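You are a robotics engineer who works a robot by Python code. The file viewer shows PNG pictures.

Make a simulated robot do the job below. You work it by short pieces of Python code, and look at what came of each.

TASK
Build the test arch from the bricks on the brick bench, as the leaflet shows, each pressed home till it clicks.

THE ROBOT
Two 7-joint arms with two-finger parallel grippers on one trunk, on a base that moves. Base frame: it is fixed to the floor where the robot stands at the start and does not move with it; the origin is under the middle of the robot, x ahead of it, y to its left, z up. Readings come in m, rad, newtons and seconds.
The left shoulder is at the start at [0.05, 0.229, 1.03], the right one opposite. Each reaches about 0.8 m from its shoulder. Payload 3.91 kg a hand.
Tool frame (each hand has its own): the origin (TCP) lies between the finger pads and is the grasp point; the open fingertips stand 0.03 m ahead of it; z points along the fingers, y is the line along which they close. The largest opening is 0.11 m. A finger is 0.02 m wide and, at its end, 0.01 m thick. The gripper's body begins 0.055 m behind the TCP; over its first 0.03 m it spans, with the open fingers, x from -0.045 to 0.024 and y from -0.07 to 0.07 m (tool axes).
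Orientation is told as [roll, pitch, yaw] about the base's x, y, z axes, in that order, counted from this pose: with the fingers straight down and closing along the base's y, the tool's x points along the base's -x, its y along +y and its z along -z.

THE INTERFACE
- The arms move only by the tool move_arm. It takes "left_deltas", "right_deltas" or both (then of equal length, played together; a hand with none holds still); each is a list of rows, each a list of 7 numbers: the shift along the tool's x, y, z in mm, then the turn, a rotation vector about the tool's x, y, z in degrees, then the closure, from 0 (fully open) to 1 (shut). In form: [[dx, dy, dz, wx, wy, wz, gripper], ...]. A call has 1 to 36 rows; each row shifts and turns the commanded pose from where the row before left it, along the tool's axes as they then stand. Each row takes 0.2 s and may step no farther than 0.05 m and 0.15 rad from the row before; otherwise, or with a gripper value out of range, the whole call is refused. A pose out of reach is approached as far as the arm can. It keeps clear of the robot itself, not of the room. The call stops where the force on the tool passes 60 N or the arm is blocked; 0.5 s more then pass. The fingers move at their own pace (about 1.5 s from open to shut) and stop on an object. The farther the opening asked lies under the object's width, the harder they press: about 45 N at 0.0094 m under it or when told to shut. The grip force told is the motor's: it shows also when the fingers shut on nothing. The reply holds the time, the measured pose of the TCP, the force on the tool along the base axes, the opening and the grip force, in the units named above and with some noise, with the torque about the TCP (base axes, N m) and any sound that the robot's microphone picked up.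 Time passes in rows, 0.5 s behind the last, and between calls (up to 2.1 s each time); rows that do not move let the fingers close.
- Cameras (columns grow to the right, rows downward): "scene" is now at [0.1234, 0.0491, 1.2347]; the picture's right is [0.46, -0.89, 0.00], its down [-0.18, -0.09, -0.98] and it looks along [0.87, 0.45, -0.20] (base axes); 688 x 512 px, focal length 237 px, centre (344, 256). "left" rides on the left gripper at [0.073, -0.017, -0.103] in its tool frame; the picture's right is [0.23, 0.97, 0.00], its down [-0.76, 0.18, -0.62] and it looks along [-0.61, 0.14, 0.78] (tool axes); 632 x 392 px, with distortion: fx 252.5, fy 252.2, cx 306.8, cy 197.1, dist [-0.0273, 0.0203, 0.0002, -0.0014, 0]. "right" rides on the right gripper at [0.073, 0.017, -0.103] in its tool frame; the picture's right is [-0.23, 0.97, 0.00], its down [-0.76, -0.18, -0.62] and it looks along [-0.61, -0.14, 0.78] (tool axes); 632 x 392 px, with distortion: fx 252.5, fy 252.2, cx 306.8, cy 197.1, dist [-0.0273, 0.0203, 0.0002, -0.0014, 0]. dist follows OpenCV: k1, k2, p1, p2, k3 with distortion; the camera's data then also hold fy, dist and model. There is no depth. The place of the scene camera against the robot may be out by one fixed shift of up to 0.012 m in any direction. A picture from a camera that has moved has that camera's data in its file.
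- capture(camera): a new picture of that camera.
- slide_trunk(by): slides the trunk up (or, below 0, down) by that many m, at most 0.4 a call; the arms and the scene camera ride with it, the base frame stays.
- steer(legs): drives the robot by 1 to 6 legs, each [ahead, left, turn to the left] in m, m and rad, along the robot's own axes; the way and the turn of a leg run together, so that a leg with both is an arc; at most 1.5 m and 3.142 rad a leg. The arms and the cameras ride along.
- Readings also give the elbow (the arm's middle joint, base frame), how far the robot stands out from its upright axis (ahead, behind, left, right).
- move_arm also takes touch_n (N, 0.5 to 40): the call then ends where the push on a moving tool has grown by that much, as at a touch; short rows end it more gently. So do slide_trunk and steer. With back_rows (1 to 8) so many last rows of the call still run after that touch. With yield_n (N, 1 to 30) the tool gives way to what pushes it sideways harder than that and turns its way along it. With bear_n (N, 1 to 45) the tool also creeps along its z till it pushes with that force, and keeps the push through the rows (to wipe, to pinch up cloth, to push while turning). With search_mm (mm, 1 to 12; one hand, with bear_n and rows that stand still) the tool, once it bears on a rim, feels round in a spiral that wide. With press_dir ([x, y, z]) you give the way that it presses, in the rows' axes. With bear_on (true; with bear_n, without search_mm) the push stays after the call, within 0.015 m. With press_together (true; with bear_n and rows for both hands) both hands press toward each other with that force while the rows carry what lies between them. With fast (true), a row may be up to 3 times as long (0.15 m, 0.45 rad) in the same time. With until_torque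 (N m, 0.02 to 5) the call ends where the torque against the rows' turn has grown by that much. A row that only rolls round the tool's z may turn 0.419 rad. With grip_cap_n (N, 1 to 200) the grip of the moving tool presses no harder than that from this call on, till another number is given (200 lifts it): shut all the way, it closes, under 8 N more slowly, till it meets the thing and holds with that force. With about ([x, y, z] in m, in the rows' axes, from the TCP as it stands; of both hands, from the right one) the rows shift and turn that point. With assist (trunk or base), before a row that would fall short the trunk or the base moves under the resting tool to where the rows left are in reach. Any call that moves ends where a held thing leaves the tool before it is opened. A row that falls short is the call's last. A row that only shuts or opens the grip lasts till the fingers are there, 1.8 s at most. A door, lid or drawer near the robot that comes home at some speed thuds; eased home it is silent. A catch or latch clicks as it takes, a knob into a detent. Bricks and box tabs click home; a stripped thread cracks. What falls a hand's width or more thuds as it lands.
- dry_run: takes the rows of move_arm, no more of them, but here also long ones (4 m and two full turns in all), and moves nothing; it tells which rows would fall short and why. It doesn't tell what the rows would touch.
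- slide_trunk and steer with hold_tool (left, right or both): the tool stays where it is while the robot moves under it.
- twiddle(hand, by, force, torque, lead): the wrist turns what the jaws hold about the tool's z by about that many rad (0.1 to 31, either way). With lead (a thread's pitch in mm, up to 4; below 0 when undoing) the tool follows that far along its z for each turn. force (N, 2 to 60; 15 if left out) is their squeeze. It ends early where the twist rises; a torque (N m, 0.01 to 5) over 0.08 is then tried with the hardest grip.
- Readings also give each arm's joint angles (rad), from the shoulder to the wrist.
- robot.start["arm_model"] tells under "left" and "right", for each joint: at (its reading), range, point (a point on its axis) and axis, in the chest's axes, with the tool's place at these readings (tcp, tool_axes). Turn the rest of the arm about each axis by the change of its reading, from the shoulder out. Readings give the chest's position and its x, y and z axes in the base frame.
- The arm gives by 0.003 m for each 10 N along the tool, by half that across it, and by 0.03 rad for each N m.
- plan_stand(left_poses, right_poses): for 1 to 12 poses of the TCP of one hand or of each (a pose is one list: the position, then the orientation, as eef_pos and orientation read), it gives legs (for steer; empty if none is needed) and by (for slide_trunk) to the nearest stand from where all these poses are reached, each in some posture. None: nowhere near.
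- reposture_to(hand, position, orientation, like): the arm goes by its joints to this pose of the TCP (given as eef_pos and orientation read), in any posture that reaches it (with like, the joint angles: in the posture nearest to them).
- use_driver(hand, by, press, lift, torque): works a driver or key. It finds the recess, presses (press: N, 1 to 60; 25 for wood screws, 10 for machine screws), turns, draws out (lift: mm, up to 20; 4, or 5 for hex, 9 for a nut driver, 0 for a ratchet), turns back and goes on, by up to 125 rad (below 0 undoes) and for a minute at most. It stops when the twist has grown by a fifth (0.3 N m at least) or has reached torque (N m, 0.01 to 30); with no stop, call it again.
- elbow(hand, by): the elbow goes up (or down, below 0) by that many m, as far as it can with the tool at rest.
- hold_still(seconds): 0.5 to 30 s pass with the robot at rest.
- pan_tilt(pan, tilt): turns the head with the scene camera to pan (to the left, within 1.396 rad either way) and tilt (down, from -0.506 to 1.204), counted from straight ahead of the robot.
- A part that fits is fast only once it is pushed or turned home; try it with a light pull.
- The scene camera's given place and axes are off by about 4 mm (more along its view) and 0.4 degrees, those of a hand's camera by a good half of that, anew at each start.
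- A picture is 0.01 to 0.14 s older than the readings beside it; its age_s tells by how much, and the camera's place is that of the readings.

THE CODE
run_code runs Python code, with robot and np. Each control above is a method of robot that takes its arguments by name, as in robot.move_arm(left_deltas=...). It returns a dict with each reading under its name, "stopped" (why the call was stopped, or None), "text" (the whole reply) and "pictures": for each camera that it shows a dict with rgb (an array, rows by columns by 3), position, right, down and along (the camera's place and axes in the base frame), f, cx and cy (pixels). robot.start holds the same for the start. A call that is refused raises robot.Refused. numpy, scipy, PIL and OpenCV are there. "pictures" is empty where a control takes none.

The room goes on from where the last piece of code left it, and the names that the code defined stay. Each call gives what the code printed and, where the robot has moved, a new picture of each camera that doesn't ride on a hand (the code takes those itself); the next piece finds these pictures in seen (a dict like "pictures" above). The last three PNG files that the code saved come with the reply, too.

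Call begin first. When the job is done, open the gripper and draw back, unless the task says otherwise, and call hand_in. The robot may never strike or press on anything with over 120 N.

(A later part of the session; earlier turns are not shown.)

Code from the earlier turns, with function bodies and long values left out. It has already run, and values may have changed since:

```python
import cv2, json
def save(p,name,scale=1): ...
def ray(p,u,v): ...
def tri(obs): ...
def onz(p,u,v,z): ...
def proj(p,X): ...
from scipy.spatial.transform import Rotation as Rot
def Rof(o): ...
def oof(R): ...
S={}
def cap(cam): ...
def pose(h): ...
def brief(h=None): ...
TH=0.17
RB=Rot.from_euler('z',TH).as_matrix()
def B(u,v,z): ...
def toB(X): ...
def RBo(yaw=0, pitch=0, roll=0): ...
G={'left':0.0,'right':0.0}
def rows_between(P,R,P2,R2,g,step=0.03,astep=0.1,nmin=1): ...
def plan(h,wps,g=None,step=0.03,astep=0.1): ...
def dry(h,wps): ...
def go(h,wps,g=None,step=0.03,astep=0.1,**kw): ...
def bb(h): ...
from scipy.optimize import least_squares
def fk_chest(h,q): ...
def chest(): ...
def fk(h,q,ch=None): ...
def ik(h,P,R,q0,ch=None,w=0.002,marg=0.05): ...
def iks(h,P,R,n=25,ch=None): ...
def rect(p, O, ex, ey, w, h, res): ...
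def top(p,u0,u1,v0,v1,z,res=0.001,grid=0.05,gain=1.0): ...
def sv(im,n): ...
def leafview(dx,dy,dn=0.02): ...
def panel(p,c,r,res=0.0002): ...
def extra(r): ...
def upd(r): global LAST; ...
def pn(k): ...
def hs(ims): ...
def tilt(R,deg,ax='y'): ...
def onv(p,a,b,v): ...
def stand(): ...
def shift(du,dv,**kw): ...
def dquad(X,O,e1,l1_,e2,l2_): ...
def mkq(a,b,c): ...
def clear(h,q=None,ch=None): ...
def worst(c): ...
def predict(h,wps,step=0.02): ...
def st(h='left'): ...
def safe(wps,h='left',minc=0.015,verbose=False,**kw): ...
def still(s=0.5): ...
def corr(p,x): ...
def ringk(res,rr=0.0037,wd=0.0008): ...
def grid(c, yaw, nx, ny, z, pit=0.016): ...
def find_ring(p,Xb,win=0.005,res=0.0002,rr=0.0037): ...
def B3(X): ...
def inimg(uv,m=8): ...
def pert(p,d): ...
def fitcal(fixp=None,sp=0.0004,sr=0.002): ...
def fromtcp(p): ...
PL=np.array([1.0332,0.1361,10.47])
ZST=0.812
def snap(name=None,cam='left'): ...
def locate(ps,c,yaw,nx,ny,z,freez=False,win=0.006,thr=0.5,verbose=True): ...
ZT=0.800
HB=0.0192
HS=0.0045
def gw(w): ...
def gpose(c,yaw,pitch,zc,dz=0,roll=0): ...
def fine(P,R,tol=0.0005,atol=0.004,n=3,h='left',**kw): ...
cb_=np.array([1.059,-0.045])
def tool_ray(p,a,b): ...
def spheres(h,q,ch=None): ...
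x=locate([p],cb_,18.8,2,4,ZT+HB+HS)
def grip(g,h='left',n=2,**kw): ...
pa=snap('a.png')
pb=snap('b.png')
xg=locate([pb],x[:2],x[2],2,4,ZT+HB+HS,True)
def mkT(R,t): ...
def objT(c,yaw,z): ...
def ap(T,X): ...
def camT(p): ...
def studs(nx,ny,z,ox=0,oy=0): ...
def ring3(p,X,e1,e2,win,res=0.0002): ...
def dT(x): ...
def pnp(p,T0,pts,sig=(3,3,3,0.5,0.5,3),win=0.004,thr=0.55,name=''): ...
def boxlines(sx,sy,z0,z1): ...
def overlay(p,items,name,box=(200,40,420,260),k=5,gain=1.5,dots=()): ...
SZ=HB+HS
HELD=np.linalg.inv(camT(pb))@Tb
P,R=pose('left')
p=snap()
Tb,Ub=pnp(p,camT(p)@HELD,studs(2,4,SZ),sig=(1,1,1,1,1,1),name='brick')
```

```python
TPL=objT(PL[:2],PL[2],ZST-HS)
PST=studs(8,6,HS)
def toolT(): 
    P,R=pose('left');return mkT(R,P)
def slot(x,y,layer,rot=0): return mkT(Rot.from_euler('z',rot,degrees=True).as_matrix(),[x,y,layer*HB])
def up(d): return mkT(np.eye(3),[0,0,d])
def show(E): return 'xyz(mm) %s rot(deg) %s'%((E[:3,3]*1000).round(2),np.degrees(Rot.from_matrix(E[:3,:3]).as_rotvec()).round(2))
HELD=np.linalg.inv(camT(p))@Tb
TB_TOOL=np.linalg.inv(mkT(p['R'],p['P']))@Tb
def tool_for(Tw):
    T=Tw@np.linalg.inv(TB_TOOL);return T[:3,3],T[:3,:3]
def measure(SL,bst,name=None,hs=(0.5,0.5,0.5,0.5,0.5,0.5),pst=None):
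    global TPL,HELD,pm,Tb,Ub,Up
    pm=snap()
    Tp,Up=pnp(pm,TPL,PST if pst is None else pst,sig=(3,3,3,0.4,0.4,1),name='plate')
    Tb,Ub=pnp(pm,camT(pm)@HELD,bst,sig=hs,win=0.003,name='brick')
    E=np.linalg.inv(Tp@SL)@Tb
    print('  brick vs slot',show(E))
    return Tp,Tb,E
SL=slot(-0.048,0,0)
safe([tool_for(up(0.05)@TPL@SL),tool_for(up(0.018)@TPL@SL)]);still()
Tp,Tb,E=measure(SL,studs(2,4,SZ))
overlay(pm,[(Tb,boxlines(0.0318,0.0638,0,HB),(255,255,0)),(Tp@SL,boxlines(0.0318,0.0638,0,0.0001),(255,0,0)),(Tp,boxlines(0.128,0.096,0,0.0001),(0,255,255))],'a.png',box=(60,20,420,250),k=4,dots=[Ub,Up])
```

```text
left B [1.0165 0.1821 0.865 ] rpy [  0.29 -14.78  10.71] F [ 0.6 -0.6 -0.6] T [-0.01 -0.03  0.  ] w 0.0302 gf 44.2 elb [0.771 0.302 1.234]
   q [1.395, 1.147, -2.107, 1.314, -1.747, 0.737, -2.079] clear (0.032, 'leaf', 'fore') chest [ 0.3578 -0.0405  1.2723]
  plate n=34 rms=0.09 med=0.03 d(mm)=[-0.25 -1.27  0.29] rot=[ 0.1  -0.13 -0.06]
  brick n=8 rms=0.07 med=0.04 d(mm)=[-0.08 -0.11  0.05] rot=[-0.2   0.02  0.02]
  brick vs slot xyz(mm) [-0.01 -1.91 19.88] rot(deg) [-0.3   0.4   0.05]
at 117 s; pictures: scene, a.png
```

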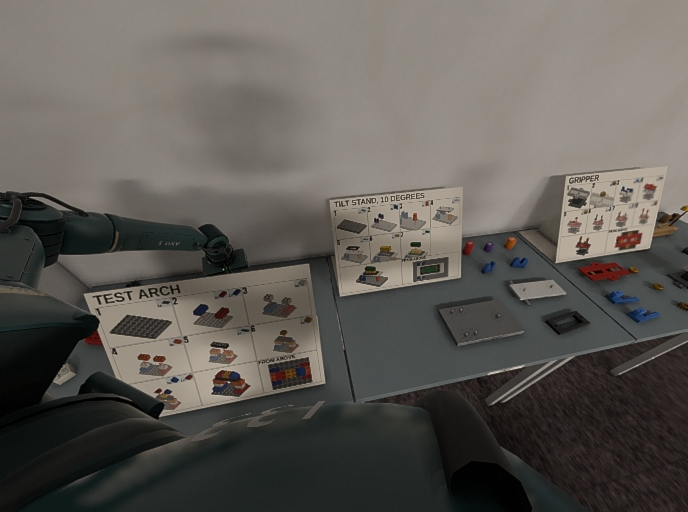

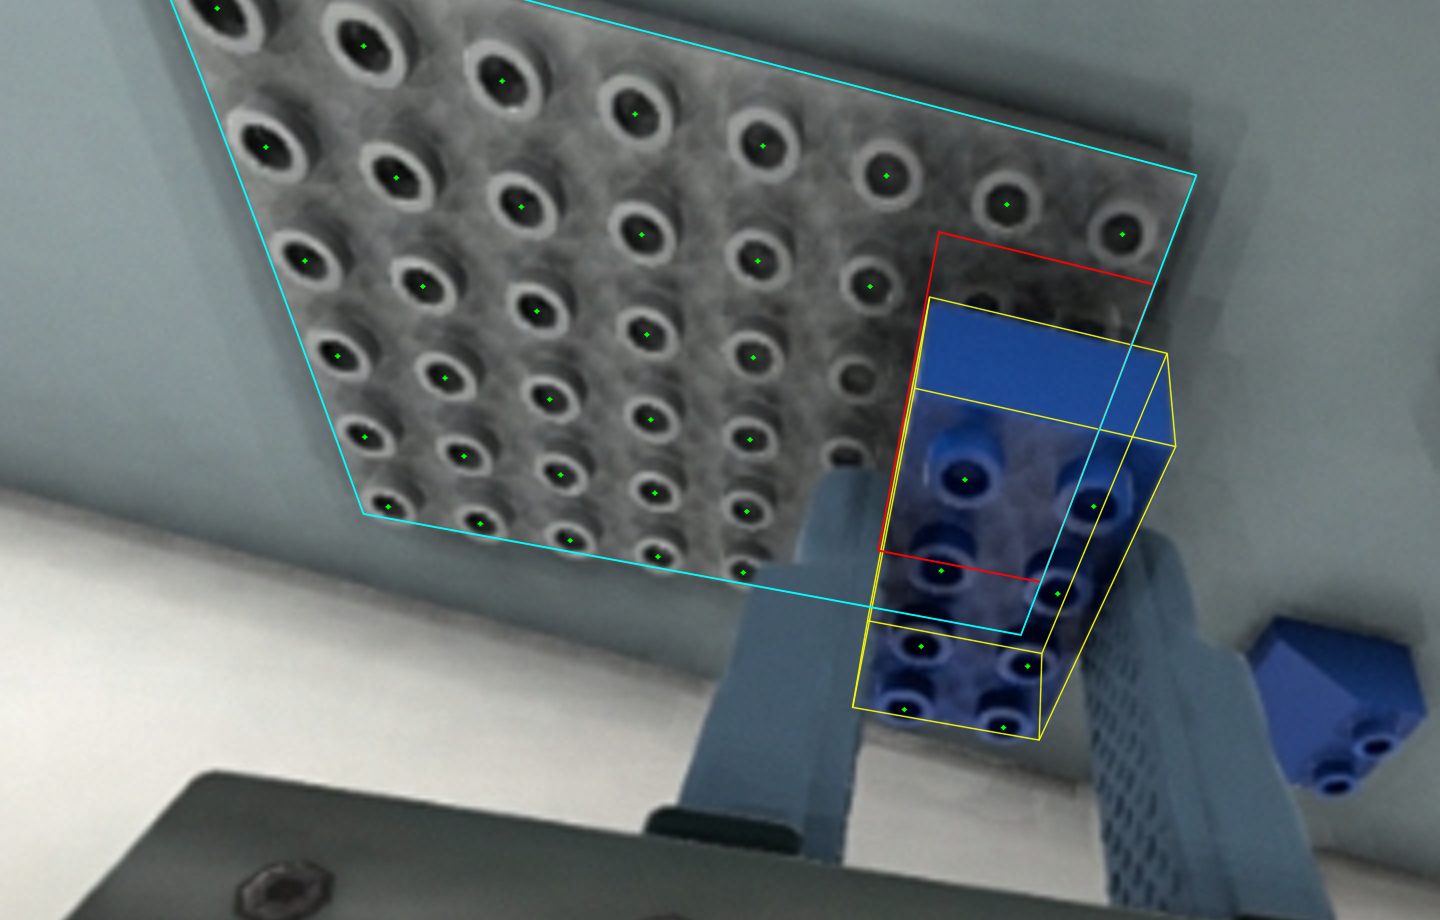

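```python
r=upd(robot.elbow(hand='left',by=0.03));st()
def correct(Tp,Tb,SL,h,rot=True,**kw):
    D=(Tp@SL@up(h))@np.linalg.inv(Tb)
    if not rot:
        D=mkT(np.eye(3),(Tp@SL@up(h))[:3,3]-Tb[:3,3])
    T=D@toolT()
    return go('left',[(T[:3,3],T[:3,:3])],**kw)
def servo(SL,bst,h,n=4,tol=0.0004,atol=0.35,**kw):
    for i in range(n+1):
        still();Tp,Tb,E=measure(SL,bst,**kw)
        a=np.degrees(Rot.from_matrix(E[:3,:3]).as_rotvec())
        if (np.abs(E[:2,3]).max()<tol and abs(E[2,3]-h)<0.001 and np.abs(a).max()<atol) or i==n: break
        correct(Tp,Tb,SL,h,step=0.005)
    st();return Tp,Tb,E
Tp,Tb,E=servo(SL,studs(2,4,SZ),0.007)
```

```text
left B [1.0166 0.1823 0.8654] rpy [  0.46 -14.78  10.49] F [ 1.   0.1 -0.3] T [0.02 0.01 0.  ] w 0.0302 gf 45.1 elb [0.792 0.276 1.268]
   q [1.658, 1.042, -2.546, 1.319, -1.557, 0.578, -2.063] clear (0.047, 'leaf', 'fore') chest [ 0.3572 -0.0398  1.2695]
  plate n=34 rms=0.09 med=0.05 d(mm)=[ 0.1  -0.57  0.38] rot=[ 0.08 -0.15  0.  ]
  brick n=8 rms=0.08 med=0.05 d(mm)=[-0.08 -0.19  0.08] rot=[-0.26  0.04  0.03]
  brick vs slot xyz(mm) [-0.07 -1.66 19.96] rot(deg) [-0.37  0.42  0.23]
  plate n=33 rms=0.14 med=0.06 d(mm)=[ 1.04 -0.08  1.33] rot=[ 0.13 -0.16 -0.01]
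  brick n=6 rms=0.07 med=0.02 d(mm)=[ 0.01 -0.09  0.04] rot=[-0.15 -0.14 -0.09]
  brick vs slot xyz(mm) [ 1.36 -0.37  6.7 ] rot(deg) [-0.11 -0.27  0.09]
  plate n=33 rms=0.11 med=0.04 d(mm)=[0.84 0.01 0.5 ] rot=[ 0.1  -0.14  0.04]
  brick n=6 rms=0.06 med=0.02 d(mm)=[ 0.04 -0.11  0.05] rot=[-0.17 -0.18 -0.1 ]
  brick vs slot xyz(mm) [-0.69  0.33  6.88] rot(deg) [ 0.08  0.16 -0.39]
  plate n=33 rms=0.13 med=0.04 d(mm)=[-0.19 -0.72 -0.84] rot=[ 0.04  0.02 -0.01]
  brick n=6 rms=0.07 med=0.02 d(mm)=[ 0.03 -0.12  0.05] rot=[-0.18 -0.19 -0.1 ]
  brick vs slot xyz(mm) [0.25 0.1  7.6 ] rot(deg) [0.06 0.1  0.1 ]
left B [1.0177 0.183  0.8529] rpy [  0.4  -15.18  10.43] F [-0.3 -0.2 -0.3] T [-0.01  0.02 -0.01] w 0.0302 gf 45.0 elb [0.786 0.282 1.244]
   q [1.508, 1.075, -2.346, 1.283, -1.649, 0.621, -2.063] clear (0.034, 'leaf', 'fore') chest [ 0.3578 -0.0401  1.2698]
at 123 s; pictures: scene
```

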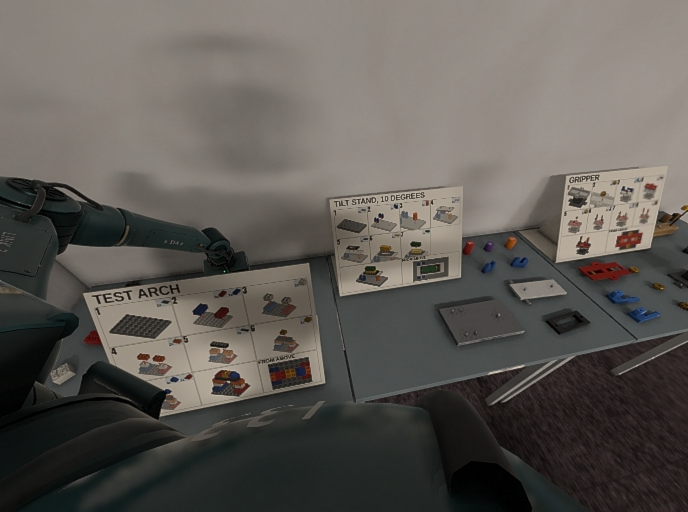

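```python
def down(d,step=0.001,**kw):
    P,R=pose('left');return go('left',[(P-[0,0,d],R)],step=step,**kw)
down(0.008,touch_n=5);st()
still();print(S['left_mean force']);Tp,Tb,E=measure(SL,studs(2,4,SZ))
```

```text
>> stopped in row 8 (left hand): the force on the tool changed by as much as was asked; the commanded pose now lies on the row's line, as far along as the tool got
STOP stopped in row 8 (left hand): the force on the tool changed by as much as was asked; the commanded pose now lies on the row's line, as far along as the tool got
left B [1.0185 0.1819 0.8485] rpy [  0.4  -15.18  10.37] F [0.4 0.3 1. ] T [ 0.03 -0.08 -0.03] w 0.0302 gf 45.0 elb [0.778 0.295 1.231]
   q [1.377, 1.115, -2.133, 1.276, -1.733, 0.691, -2.079] clear (0.024, 'leaf', 'fore') chest [ 0.3568 -0.0423  1.2678]
[-0.09, -0.03, 0.28]
  plate n=33 rms=0.13 med=0.04 d(mm)=[ 0.37  0.66 -0.49] rot=[ 0.01 -0.11  0.21]
  brick n=6 rms=0.08 med=0.02 d(mm)=[ 0.03 -0.1   0.03] rot=[-0.17 -0.18 -0.11]
  brick vs slot xyz(mm) [0.05 0.15 3.45] rot(deg) [ 0.2   0.11 -0.15]
at 126 s; pictures: scene
```

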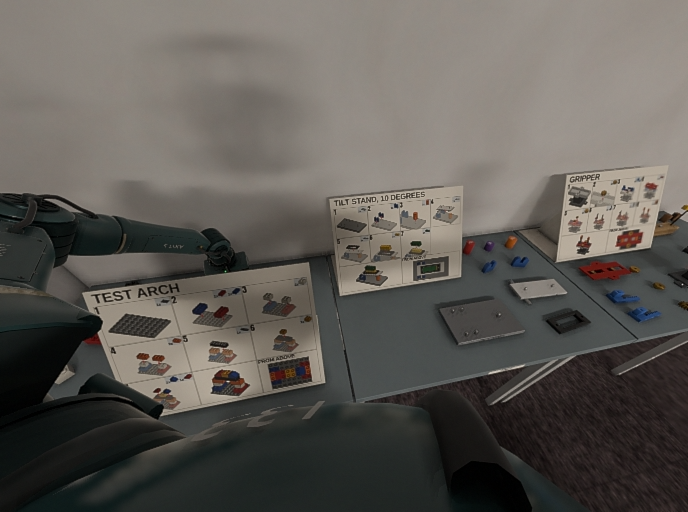

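```python
def press(F,n=8,**kw):
    P,R=pose('left');d=R.T@np.array([0,0,-1.])
    r=upd(robot.move_arm(left_deltas=[[0,0,0,0,0,0,float(G['left'])]]*n,bear_n=F,press_dir=[float(t) for t in d],**kw));st();return r
r=press(30);print(r['text'])
Tp,Tb,E=measure(SL,studs(2,4,SZ))
```

```text
>> heard: click
left B [1.0186 0.1822 0.8443] rpy [  0.23 -15.64  10.49] F [-6.3  2.6 31. ] T [ 0.07  0.22 -0.03] w 0.0302 gf 44.7 elb [0.778 0.291 1.227]
   q [1.354, 1.1, -2.126, 1.246, -1.724, 0.675, -2.086] clear (0.022, 'leaf', 'fore') chest [ 0.3535 -0.0408  1.2688]
clock: 127.3
left_eef_pos: [0.9731, 0.3519, 0.8443]
left_orientation: [0.004, -0.273, 0.353]
left_contact_force: [-6.6, 1.5, 31.0]
left_mean force: [-4.77, 1.72, 22.07]
left_torque: [0.03, 0.23, -0.03]
left_gripper_width: 0.0302
left_gripper_force: 44.7
left_joint angles: [1.354, 1.1, -2.126, 1.246, -1.724, 0.675, -2.086]
left_elbow: [0.718, 0.418, 1.2266]
right_eef_pos: [0.5157, -0.47, 1.1804]
right_orientation: [-0.003, -0.261, 1.735]
right_contact_force: [-0.2, 0.1, 0.6]
right_mean force: [0.04, 0.08, -0.24]
right_torque: [-0.01, 0.03, -0.03]
right_gripper_width: 0.1102
right_gripper_force: 0.1
right_joint angles: [1.744, 1.557, -1.431, 1.941, -1.18, 1.88, 1.536]
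right_elbow: [0.2377, -0.5102, 1.273]
left joints allow a turn about the tool's z of: [0.873, -5.061]
trunk travel left (down, up): [-0.488, 0.015]
robot x, y, heading: [0.3609, 0.017, -0.354]
stands out: [0.504, 0.295, 0.572, 0.599]
chest position: [0.3553, 0.0196, 1.2688]
chest axes: [[0.9374, -0.3481, 0.003], [0.3481, 0.9374, 0.0027], [-0.0037, -0.0015, 1.0]]
head pan, tilt: [0.351, 0.75]
heard: click
stops so far: 1
  plate n=33 rms=0.13 med=0.04 d(mm)=[ 1.03  0.97 -0.55] rot=[ 0.03 -0.2   0.25]
  brick n=6 rms=0.08 med=0.05 d(mm)=[ 0.05 -0.01 -0.04] rot=[-0.29 -0.33 -0.2 ]
  brick vs slot xyz(mm) [0.03 0.29 0.15] rot(deg) [ 0.36 -0.04 -0.16]
at 127 s; pictures: scene
```

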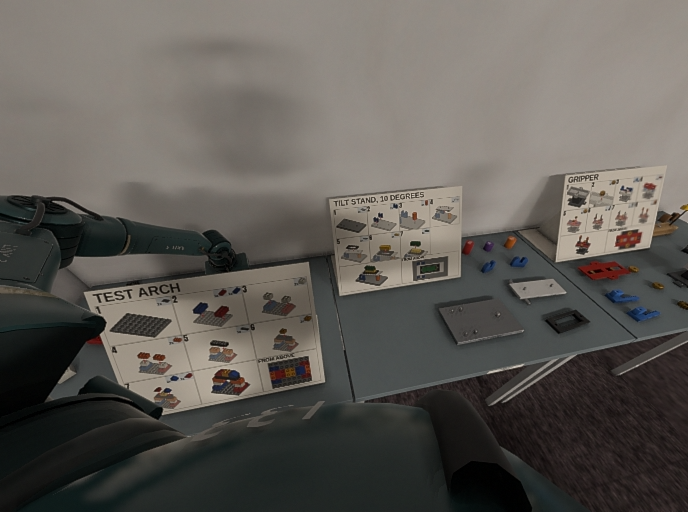

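```python
still();st();print(S['left_mean force'])
def release(w=0.05,lift=0.05):
    still()
    F=np.array(S['left_mean force'])
    if F[2]>6:
        P,R=pose('left');go('left',[(P+[0,0,min(0.008,(F[2]-3)*0.0003)],R)]);still();print('eased',F,S['left_mean force'])
    grip(gw(w));st();P,R=pose('left');go('left',[(P+[0,0,lift],R)],step=0.012);st()
release()
still();p=snap('a.png')
Tp,Up=pnp(p,TPL,PST,sig=(3,3,3,0.4,0.4,1),name='plate');Tb,Ub=pnp(p,Tp@SL,studs(2,4,SZ),sig=(2,2,2,0.5,0.5,1),name='brick')
```

```text
left B [1.0187 0.1822 0.8443] rpy [  0.23 -15.58  10.6 ] F [-6.8  3.6 29.8] T [ 0.03  0.18 -0.06] w 0.0302 gf 45.2 elb [0.782 0.289 1.224]
   q [1.354, 1.1, -2.126, 1.248, -1.724, 0.675, -2.086] clear (0.022, 'leaf', 'fore') chest [ 0.3535 -0.0408  1.2688]
[-6.34, 2.26, 30.97]
eased [-6.82  2.11 30.11] [1.94, 0.7, 11.9]
left B [1.021  0.1824 0.8443] rpy [  0.34 -15.58  10.49] F [-0.1  0.4 -0.1] T [ 0.   -0.04  0.01] w 0.0502 gf 0.0 elb [0.78  0.293 1.226]
   q [1.358, 1.107, -2.122, 1.257, -1.737, 0.681, -2.075] clear (0.022, 'leaf', 'fore') chest [ 0.3568 -0.0399  1.2675]
left B [1.019  0.183  0.8878] rpy [  0.11 -15.13  10.54] F [-0.4 -0.4  0. ] T [ 0.    0.01 -0.01] w 0.0502 gf 0.1 elb [0.768 0.313 1.247]
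   q [1.464, 1.201, -2.096, 1.377, -1.765, 0.801, -2.089] clear (0.043, 'leaf', 'fore') chest [ 0.3568 -0.0399  1.2675]
  plate n=34 rms=0.09 med=0.05 d(mm)=[ 2.11  3.02 -0.47] rot=[ 0.05 -0.23  0.25]
  brick n=7 rms=0.04 med=0.02 d(mm)=[ 0.03  0.11 -0.  ] rot=[-0.15  0.06 -0.01]
at 133 s; pictures: scene, a.png
```

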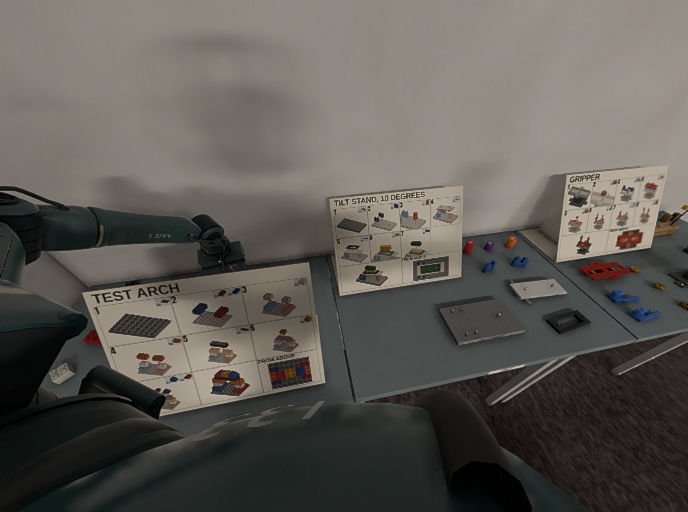

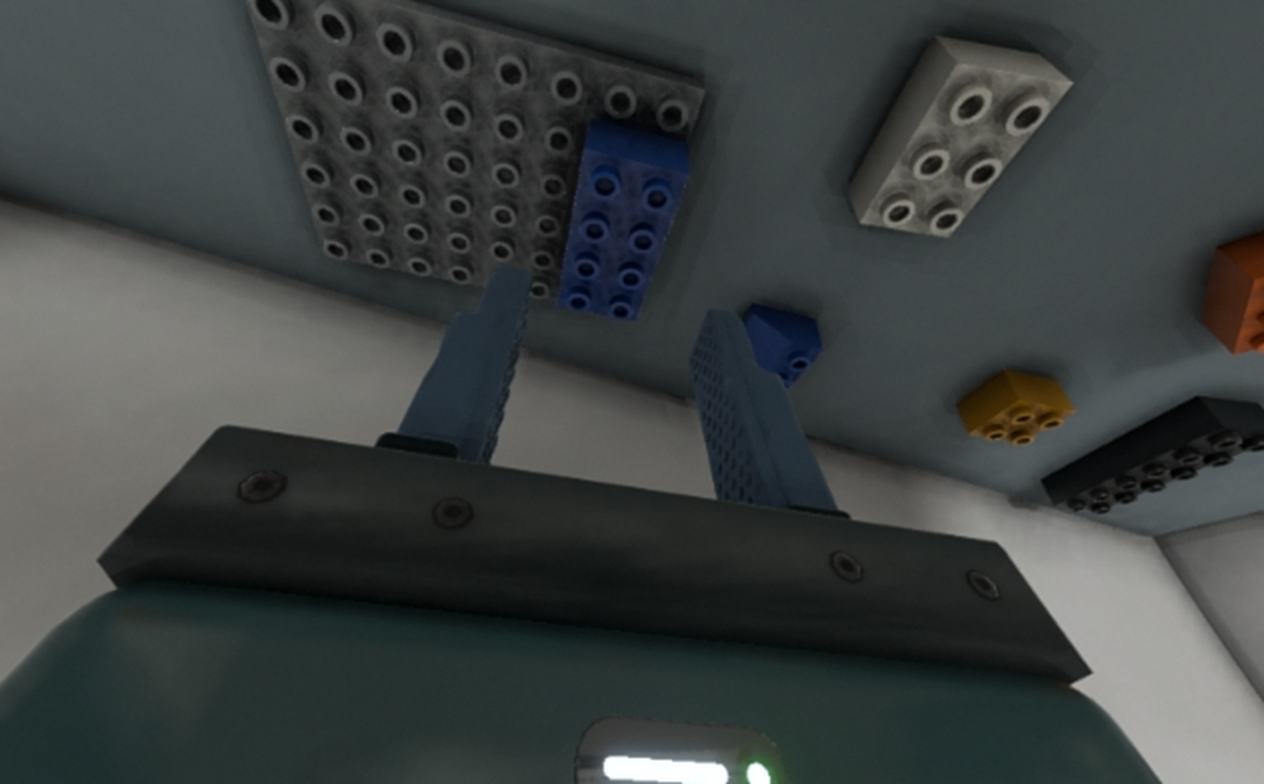

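```python
def levelT(T):
    yaw=np.arctan2(T[1,0],T[0,0]);return mkT(Rot.from_euler('z',yaw).as_matrix(),[T[0,3],T[1,3],ZST-HS])
TPL=levelT(Tp)
def standto(vs,uc=0.357):
    c,Rc=chest();sh=toB(c+Rc@np.array([0.05,0.229,0]));dv=vs-sh[1];du=uc-toB(c)[0]
    for t in np.linspace(0,1,6):
        w=worst(clear('left',ch=(c+B(du*t,dv*t,0),Rc)))
        if w[0]<0.03: raise RuntimeError('shift not safe %s'%(w,))
    shift(du,dv);st()
safe([(B(1.0,0.18,1.0),RBo(yaw=10,pitch=-5)),(B(0.93,0.25,1.16),RBo(yaw=10))])
standto(0.30)
safe([(B(0.88,0.50,1.12),RBo(yaw=10))],verbose=True);still();p=snap('a.png')
safe([(B(0.76,0.52,1.08),RBo(yaw=10))],verbose=True);still();p_=snap('b.png')
```

```text
left B [0.9306 0.2494 1.1609] rpy [0.06 0.   9.97] F [ 0.1  0.2 -0.2] T [-0.03  0.01 -0.02] w 0.0502 gf 0.0 elb [0.68  0.395 1.27 ]
   q [1.932, 1.604, -1.662, 1.672, -1.557, 1.84, -2.372] clear (0.106, 'leaf', 'finger') chest [ 0.3571 -0.0401  1.2675]
chest [ 0.3571 -0.0401  1.2675] heading -30.1 Lshoulder [0.5152 0.1329 1.2675] out [0.404, 0.295, 0.597, 0.596]
None
chest [0.355  0.1225 1.2672] heading -30.3 Lshoulder [0.5136 0.2951 1.2674] out [0.404, 0.295, 0.597, 0.597]
left B [0.929  0.4124 1.1604] rpy [ 0.06 -0.11  9.85] F [ 0.7 -0.2  0. ] T [ 0.03 -0.06 -0.03] w 0.0502 gf 0.0 elb [0.679 0.56  1.273]
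   q [1.93, 1.604, -1.663, 1.672, -1.559, 1.838, -2.372] clear (0.062, 'lwall', 'upper') chest [0.355  0.1225 1.2672]
  -> [0.88 0.5  1.12] worst (0.028, 'lwall', 'upper') ikerr 0.0 q [ 1.91  1.89 -1.67  1.75 -1.63  1.81 -2.58] elb [0.602 0.592 1.24 ]
 every row is in reach
left B [0.8798 0.5013 1.1215] rpy [ 0.   -0.23  9.74] F [-0.7  0.4  0.4] T [-0.01 -0.01  0.01] w 0.0502 gf 0.1 elb [0.6   0.594 1.239]
   q [1.929, 1.892, -1.684, 1.756, -1.642, 1.81, -2.581] clear (0.027, 'lwall', 'upper') chest [0.3561 0.1244 1.2708]
  -> [0.76 0.52 1.08] worst (0.017, 'lwall', 'upper') ikerr 0.0 q [ 1.89  2.32 -1.68  2.13 -1.69  1.79 -2.63] elb [0.477 0.598 1.207]
 every row is in reach
left B [0.7587 0.5187 1.0799] rpy [ 0.11 -0.29  9.74] F [-0.2  0.4  0.5] T [ 0.    0.01 -0.02] w 0.0502 gf 0.1 elb [0.471 0.601 1.238]
   q [1.735, 2.307, -1.634, 2.133, -1.637, 1.677, -2.618] clear (0.017, 'lwall', 'upper') chest [0.3548 0.1239 1.2715]
at 141 s; pictures: scene, a.png, b.png
```

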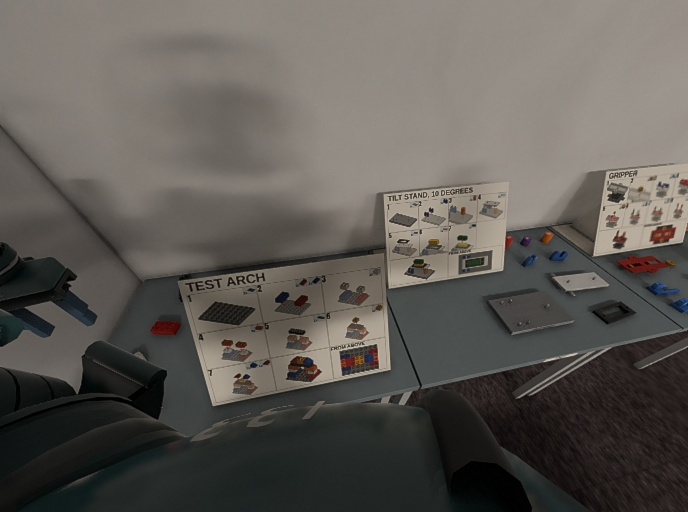

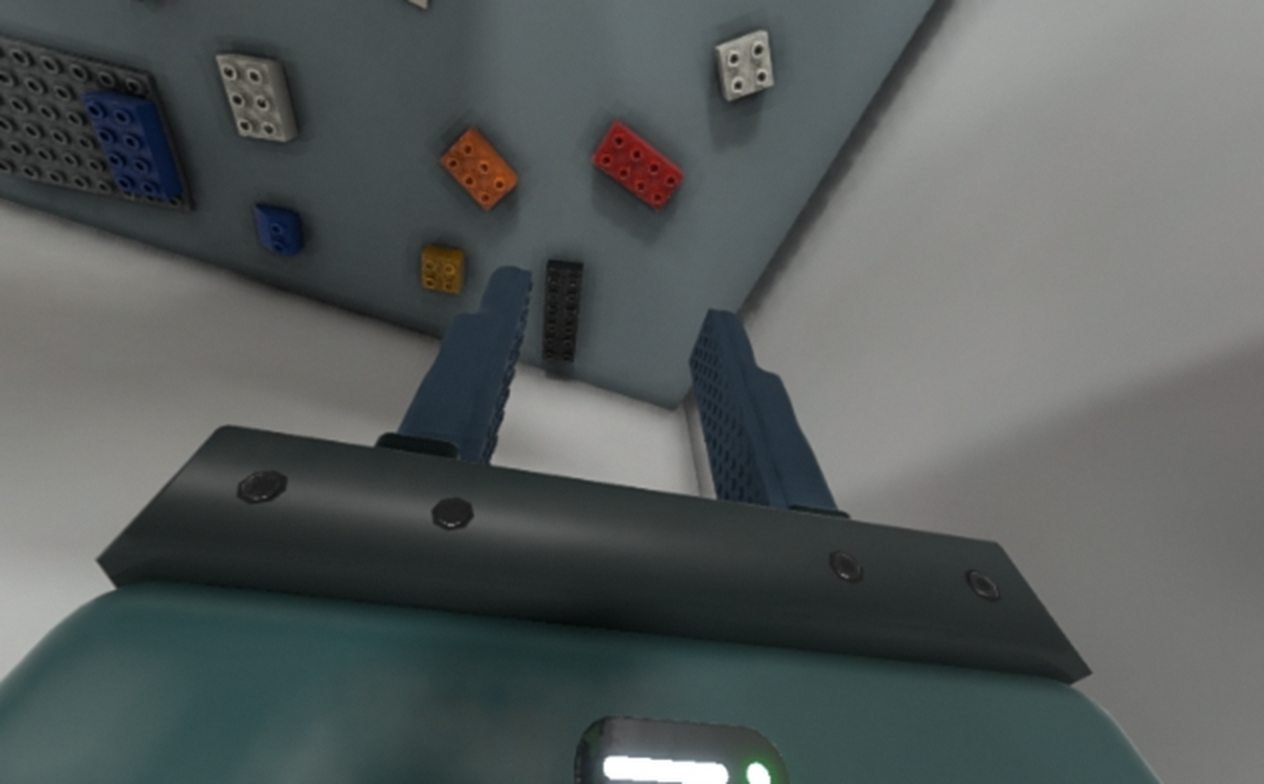

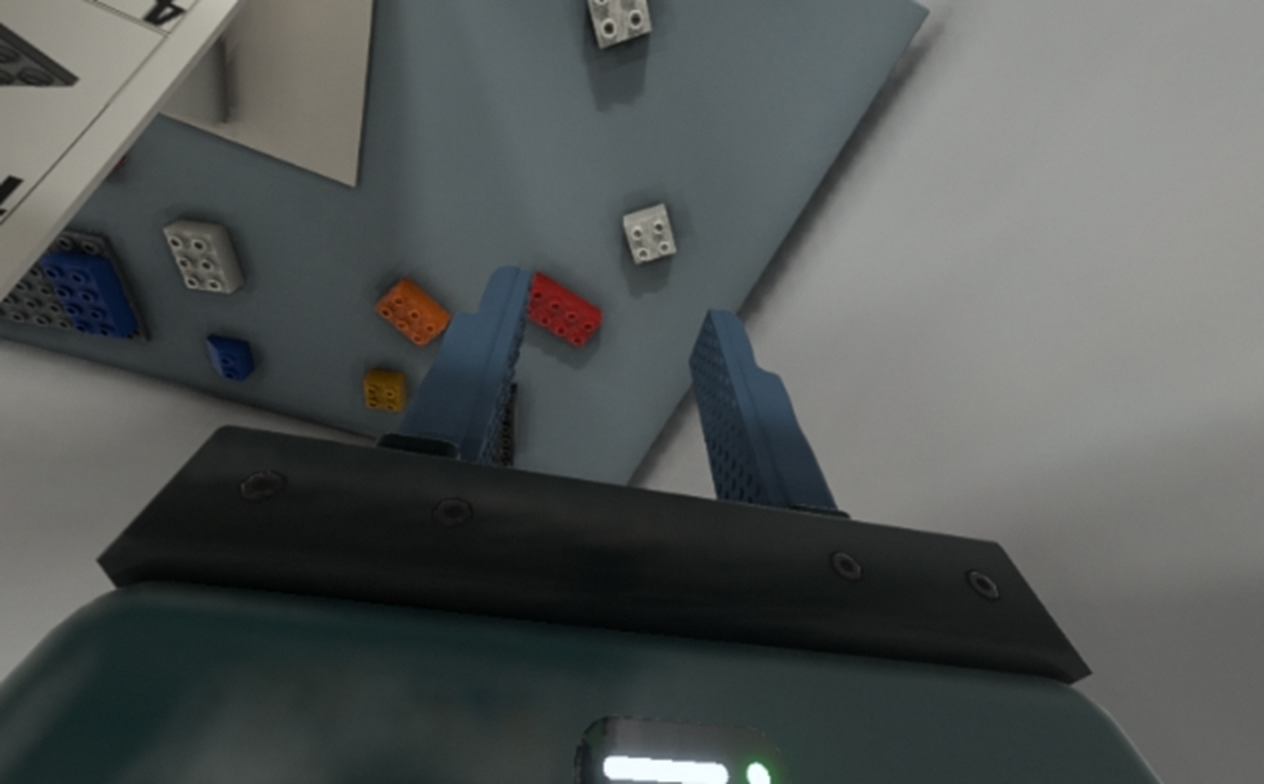

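```python
shift(0.001,-0.045);st()
print([toB(onz(p_,a/2,b/2,0.8)) for a,b in [(929,10),(745,300),(628,484)]],toB(onz(p,675/2,408/2,0.8)))
sv(hs([top(p,0.75,1.13,0.33,0.68,0.825,0.0005,0.05,1.4),top(p_,0.62,1.0,0.33,0.68,0.825,0.0005,0.05,1.4)]),'a.png')
pL1,pL2=p,p_
```

```text
chest [0.3549 0.1239 1.2715] heading -30.2 Lshoulder [0.5134 0.2966 1.2715] out [0.396, 0.295, 0.603, 0.596]
None
chest [0.3567 0.0787 1.2702] heading -30.3 Lshoulder [0.5155 0.2511 1.2702] out [0.395, 0.295, 0.603, 0.596]
left B [0.7605 0.473  1.0788] rpy [ 0.06 -0.23 10.31] F [-0.  -0.7 -0.1] T [0.   0.01 0.01] w 0.0502 gf 0.0 elb [0.475 0.559 1.237]
   q [1.735, 2.306, -1.635, 2.131, -1.637, 1.676, -2.609] clear (0.063, 'lwall', 'upper') chest [0.3567 0.0787 1.2702]
[array([0.6197, 0.6694, 0.8   ]), array([0.8329, 0.6738, 0.8   ]), array([1.0845, 0.6791, 0.8   ])] [1.1132 0.6751 0.8   ]
at 142 s; pictures: scene, a.png
```

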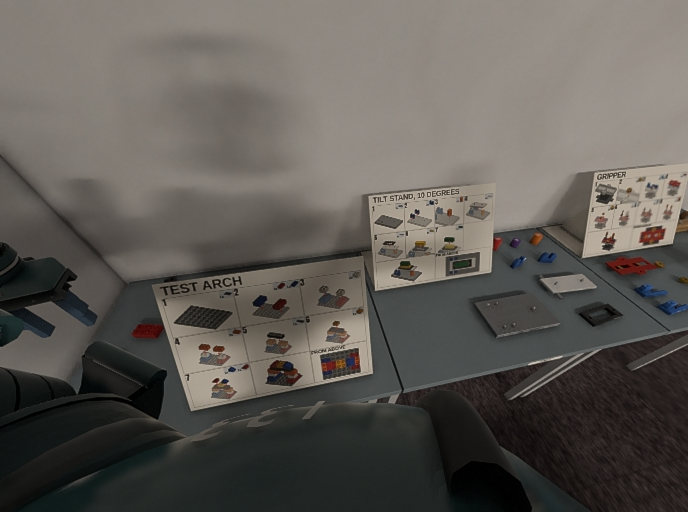

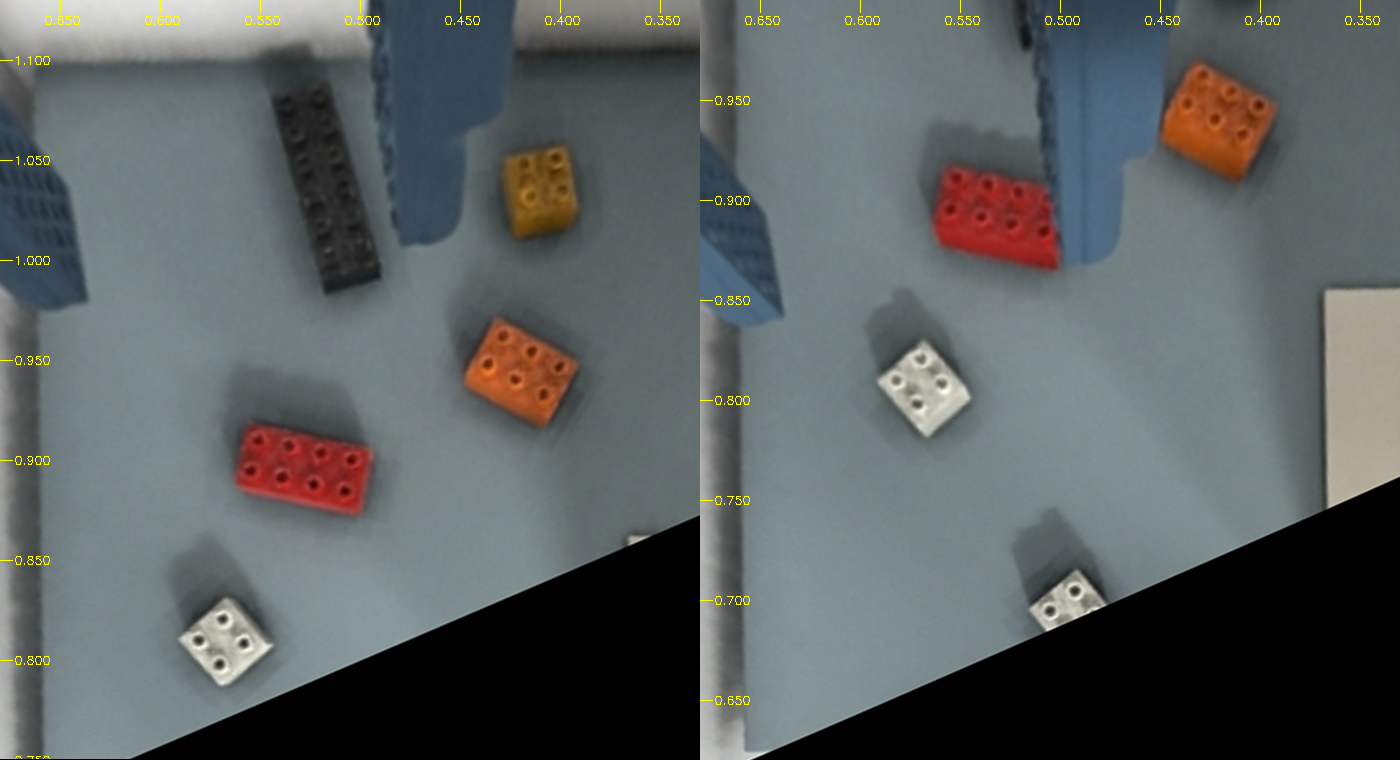

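```python
def hover(c,yaw,pts,pitch=0,zc=0.8125,w=0.056,via=(),dz=0.045,tyaw=0,win=0.006,**kw):
    global Tq,ph
    P,R=gpose(c,yaw+tyaw,pitch,zc,dz)
    safe(list(via)+[(P,R)],g=gw(w),astep=0.13,**kw);still();ph=snap()
    Tq,U_=pnp(ph,objT(c,yaw,0.8015),pts,sig=(5,5,0.7,0.3,0.3,5),win=win,thr=0.5,name='loose')
    if Tq is None: save(ph,'a.png',2);raise RuntimeError('no brick')
    c2=toB(Tq[:3,3]);y2=np.degrees(np.arctan2(Tq[1,0],Tq[0,0])-TH)+90;y2=yaw+(y2-yaw+180)%360-180
    print('  brick at',c2,round(y2,2));return c2[:2],y2,U_
def grasp(c,yaw,pts,pitch=0,zc=0.8125,tyaw=0,lift=0.05,minc=0.015,size=None):
    global HELD,TB_TOOL,pg
    P,R=gpose(c,yaw+tyaw,pitch,zc)
    r=safe([(P,R)],step=0.01,touch_n=6,minc=minc)
    if r['stopped']: snap('a.png');raise RuntimeError('touched')
    fine(P,R,tol=0.0008,atol=0.006);still();p=snap()
    T,U_=pnp(p,objT(c,yaw,0.8015),pts,sig=(3,3,0.7,0.3,0.3,3),thr=0.5,name='before')
    grip(1.0);still();st();pg=snap()
    Tb,U_=pnp(pg,T,pts,sig=(2,2,0.7,0.3,0.3,2),thr=0.5,name='gripped')
    HELD=np.linalg.inv(camT(pg))@Tb
    P,R=pose('left');go('left',[(P+[0,0,lift],R)],step=0.015);still();st();p=snap()
    Tb,U_=pnp(p,camT(p)@HELD,pts,sig=(0.5,0.5,0.5,0.4,0.4,0.5),win=0.003,thr=0.5,name='lifted')
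    HELD=np.linalg.inv(camT(p))@Tb;TB_TOOL=np.linalg.inv(mkT(p['R'],p['P']))@Tb
    print('  in tool',TB_TOOL[:3,3]*1000)
    if size: overlay(p,[(Tb,boxlines(*size,0,HB),(255,255,0))],'b.png',box=(200,60,440,240),k=5,dots=[U_])
PTS=studs(2,4,SZ)
c,y,U_=hover((0.8975,0.528),78,PTS,via=[(B(0.88,0.51,1.0),RBo(yaw=50))],verbose=True)
overlay(ph,[(Tq,boxlines(0.0318,0.0638,0,HB),(255,255,0))],'a.png',box=(150,0,480,240),k=4,dots=[U_]);
```

```text
-> [0.88 0.51 1.  ] worst (0.054, 'leaf', 'cam') ikerr 0.0 q [ 1.8   1.94 -1.95  1.6  -1.66  1.41 -2.06] elb [0.587 0.552 1.241]
  -> [0.897 0.528 0.882] worst (0.049, 'leaf', 'cam') ikerr 0.0 q [ 1.78  1.69 -2.45  1.29 -1.38  0.92 -1.7 ] elb [0.655 0.528 1.25 ]
 every row is in reach
left B [0.8973 0.5273 0.8822] rpy [ 0.11  0.11 77.98] F [-0.  -0.1  0.2] T [-0.01 -0.03 -0.02] w 0.0563 gf 0.0 elb [0.659 0.524 1.256]
   q [1.745, 1.667, -2.449, 1.283, -1.351, 0.899, -1.705] clear (0.095, 'lwall', 'upper') chest [0.3556 0.0786 1.2744]
  loose n=7 rms=0.04 med=0.02 d(mm)=[-0.07  2.46 -0.07] rot=[ 0.    0.03 -0.23]
  brick at [0.8979 0.5304 0.8014] 77.77
at 146 s; pictures: scene, a.png
```

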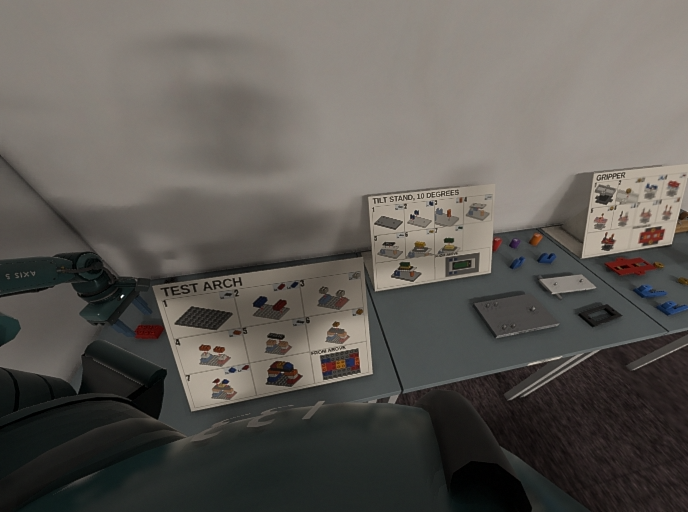

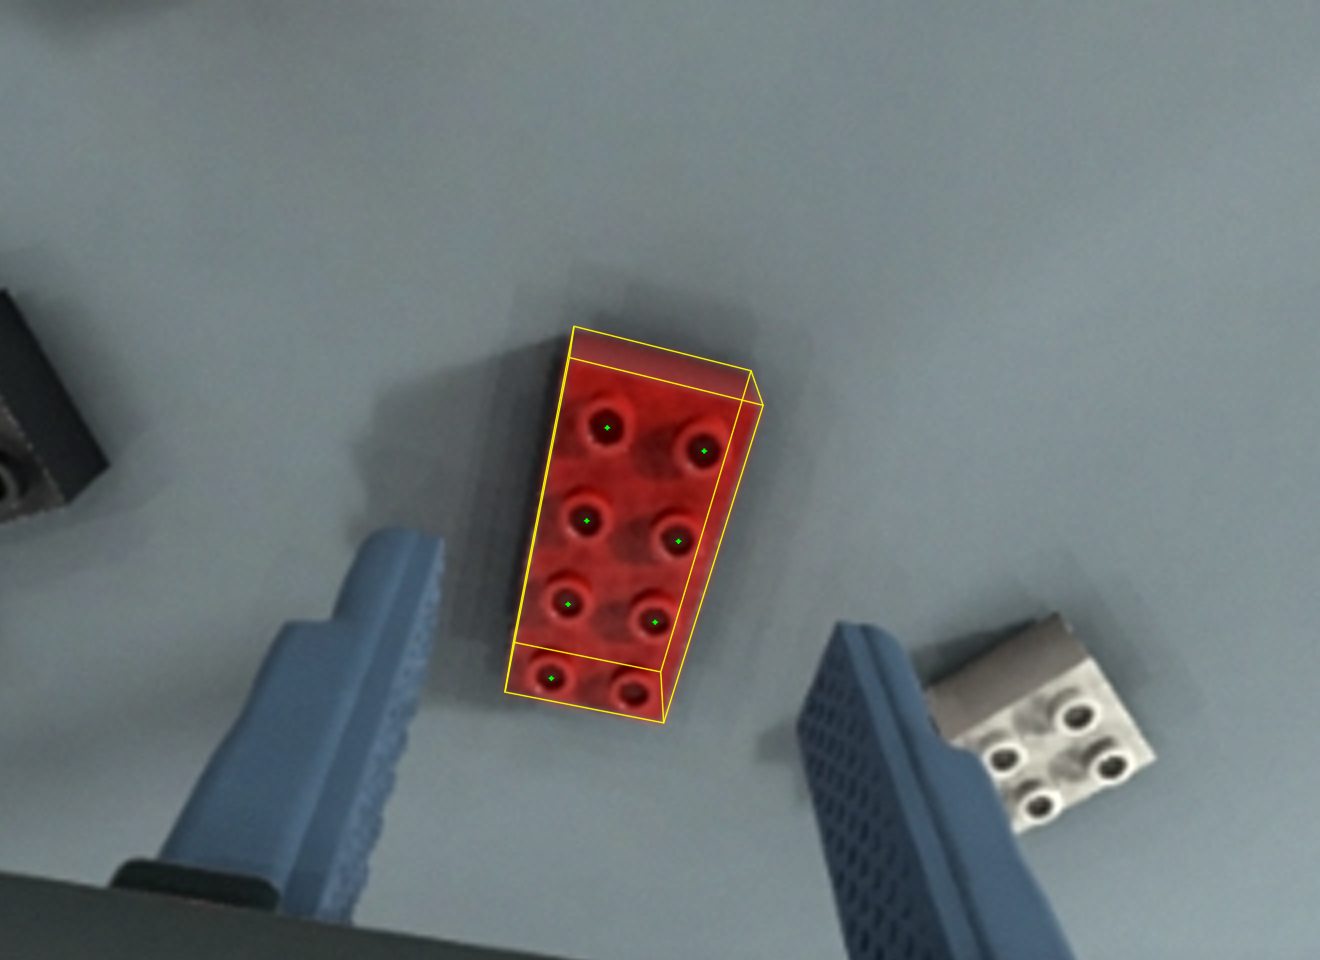

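```python
grasp(c,y,PTS,size=(0.0318,0.0638))
safe([(B(0.92,0.50,1.05),RBo(yaw=50)),(B(0.96,0.33,1.15),RBo(yaw=10))],astep=0.13)
standto(0.11)
SL=slot(0.048,0,0)
safe([tool_for(up(0.12)@TPL@SL),tool_for(up(0.02)@TPL@SL)],verbose=True);still()
Tp,Tb,E=measure(SL,PTS)
def ov(size,name='a.png',box=(120,20,520,250),k=3.5):
    k=int(np.ceil(k))
    overlay(pm,[(Tb,boxlines(*size,0,HB),(255,255,0)),(Tp@SL,boxlines(*size,0,0.0001),(255,0,0)),(Tp,boxlines(0.128,0.096,0,0.0001),(0,255,255))],name,box=box,k=k,dots=[Ub,Up])
ov((0.0318,0.0638),box=(200,20,560,250))
```

```text
left B [0.8993 0.5313 0.8374] rpy [ 0.11 -0.29 77.86] F [0.7 0.4 0.4] T [-0.01  0.02 -0.04] w 0.0563 gf 0.0 elb [0.705 0.5   1.257]
   q [1.566, 1.484, -2.58, 1.154, -1.004, 0.682, -1.854] clear (0.093, 'lwall', 'body') chest [0.3572 0.0785 1.271 ]
  fine err [-0.4  0.5  2.4] [-0.12 -0.03  0.09] 2
  before n=6 rms=0.11 med=0.02 d(mm)=[-0.63 -0.78  0.77] rot=[ 0.5  -0.12 -0.04]
left B [0.8976 0.5308 0.8399] rpy [ 0.17 -0.23 77.92] F [-0.6  0.1 -0.3] T [-0.03  0.01  0.01] w 0.0303 gf 45.3 elb [0.705 0.502 1.254]
   q [1.574, 1.494, -2.574, 1.164, -1.023, 0.686, -1.843] clear (0.094, 'lwall', 'body') chest [0.3571 0.0785 1.271 ]
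  gripped n=6 rms=0.24 med=0.06 d(mm)=[ 1.54 -1.11  0.15] rot=[ 0.27 -0.33 -0.07]
left B [0.8977 0.5313 0.8869] rpy [ 0.06 -0.23 77.92] F [-0.1 -0.6 -0.1] T [-0.03 -0.01  0.02] w 0.0303 gf 45.0 elb [0.661 0.525 1.262]
   q [1.581, 1.662, -2.293, 1.278, -1.333, 0.895, -1.716] clear (0.093, 'lwall', 'body') chest [0.3566 0.0788 1.2746]
  lifted n=6 rms=0.25 med=0.07 d(mm)=[ 0.1   0.25 -0.13] rot=[ 0.41 -0.24 -0.05]
  in tool [ 0.8371 -0.2681 36.5231]
left B [0.9614 0.3286 1.1521] rpy [ 0.   -0.11  9.97] F [ 0.4 -0.5  0.7] T [ 0.03  0.02 -0.01] w 0.0303 gf 45.5 elb [0.713 0.494 1.28 ]
   q [1.705, 1.466, -1.506, 1.581, -1.555, 1.77, -2.323] clear (0.109, 'wall', 'body') chest [0.3566 0.0788 1.2746]
chest [0.3566 0.0788 1.2746] heading -30.3 Lshoulder [0.5154 0.2512 1.2746] out [0.45, 0.295, 0.584, 0.596]
None
chest [ 0.3555 -0.0627  1.275 ] heading -30.3 Lshoulder [0.5141 0.1099 1.2749] out [0.45, 0.295, 0.585, 0.596]
left B [0.9598 0.1878 1.1524] rpy [ 0.   -0.11 10.08] F [-0.2  0.4  0.3] T [0.   0.   0.05] w 0.0303 gf 45.4 elb [0.712 0.349 1.283]
   q [1.703, 1.468, -1.506, 1.581, -1.555, 1.768, -2.325] clear (0.111, 'wall', 'body') chest [ 0.3555 -0.0627  1.275 ]
  -> [1.047 0.088 0.964] worst (0.021, 'wall', 'body') ikerr 0.0 q [ 1.36  0.98 -1.64  1.03 -1.54  1.32 -2.37] elb [0.798 0.229 1.234]
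  -> [1.047 0.088 0.864] worst (0.021, 'wall', 'body') ikerr 0.0 q [ 1.16  0.82 -1.64  0.77 -1.49  1.14 -2.48] elb [0.8   0.19  1.184]
 every row is in reach
left B [1.0467 0.0876 0.8655] rpy [ 0.57  1.09 11.06] F [-0.3  0.4  0. ] T [0.01 0.02 0.  ] w 0.0303 gf 45.4 elb [0.799 0.191 1.183]
   q [1.152, 0.822, -1.62, 0.77, -1.506, 1.138, -2.482] clear (0.023, 'wall', 'body') chest [ 0.3542 -0.0638  1.2769]
  plate n=21 rms=0.17 med=0.10 d(mm)=[-0.27 -0.56  0.45] rot=[ 0.08 -0.17 -0.05]
  brick n=6 rms=0.11 med=0.08 d(mm)=[-0.14 -0.21 -0.21] rot=[-0.43  0.44  0.37]
  brick vs slot xyz(mm) [ 1.91 -0.56 19.53] rot(deg) [-0.55  0.48  0.4 ]
at 163 s; pictures: scene, b.png, a.png
```

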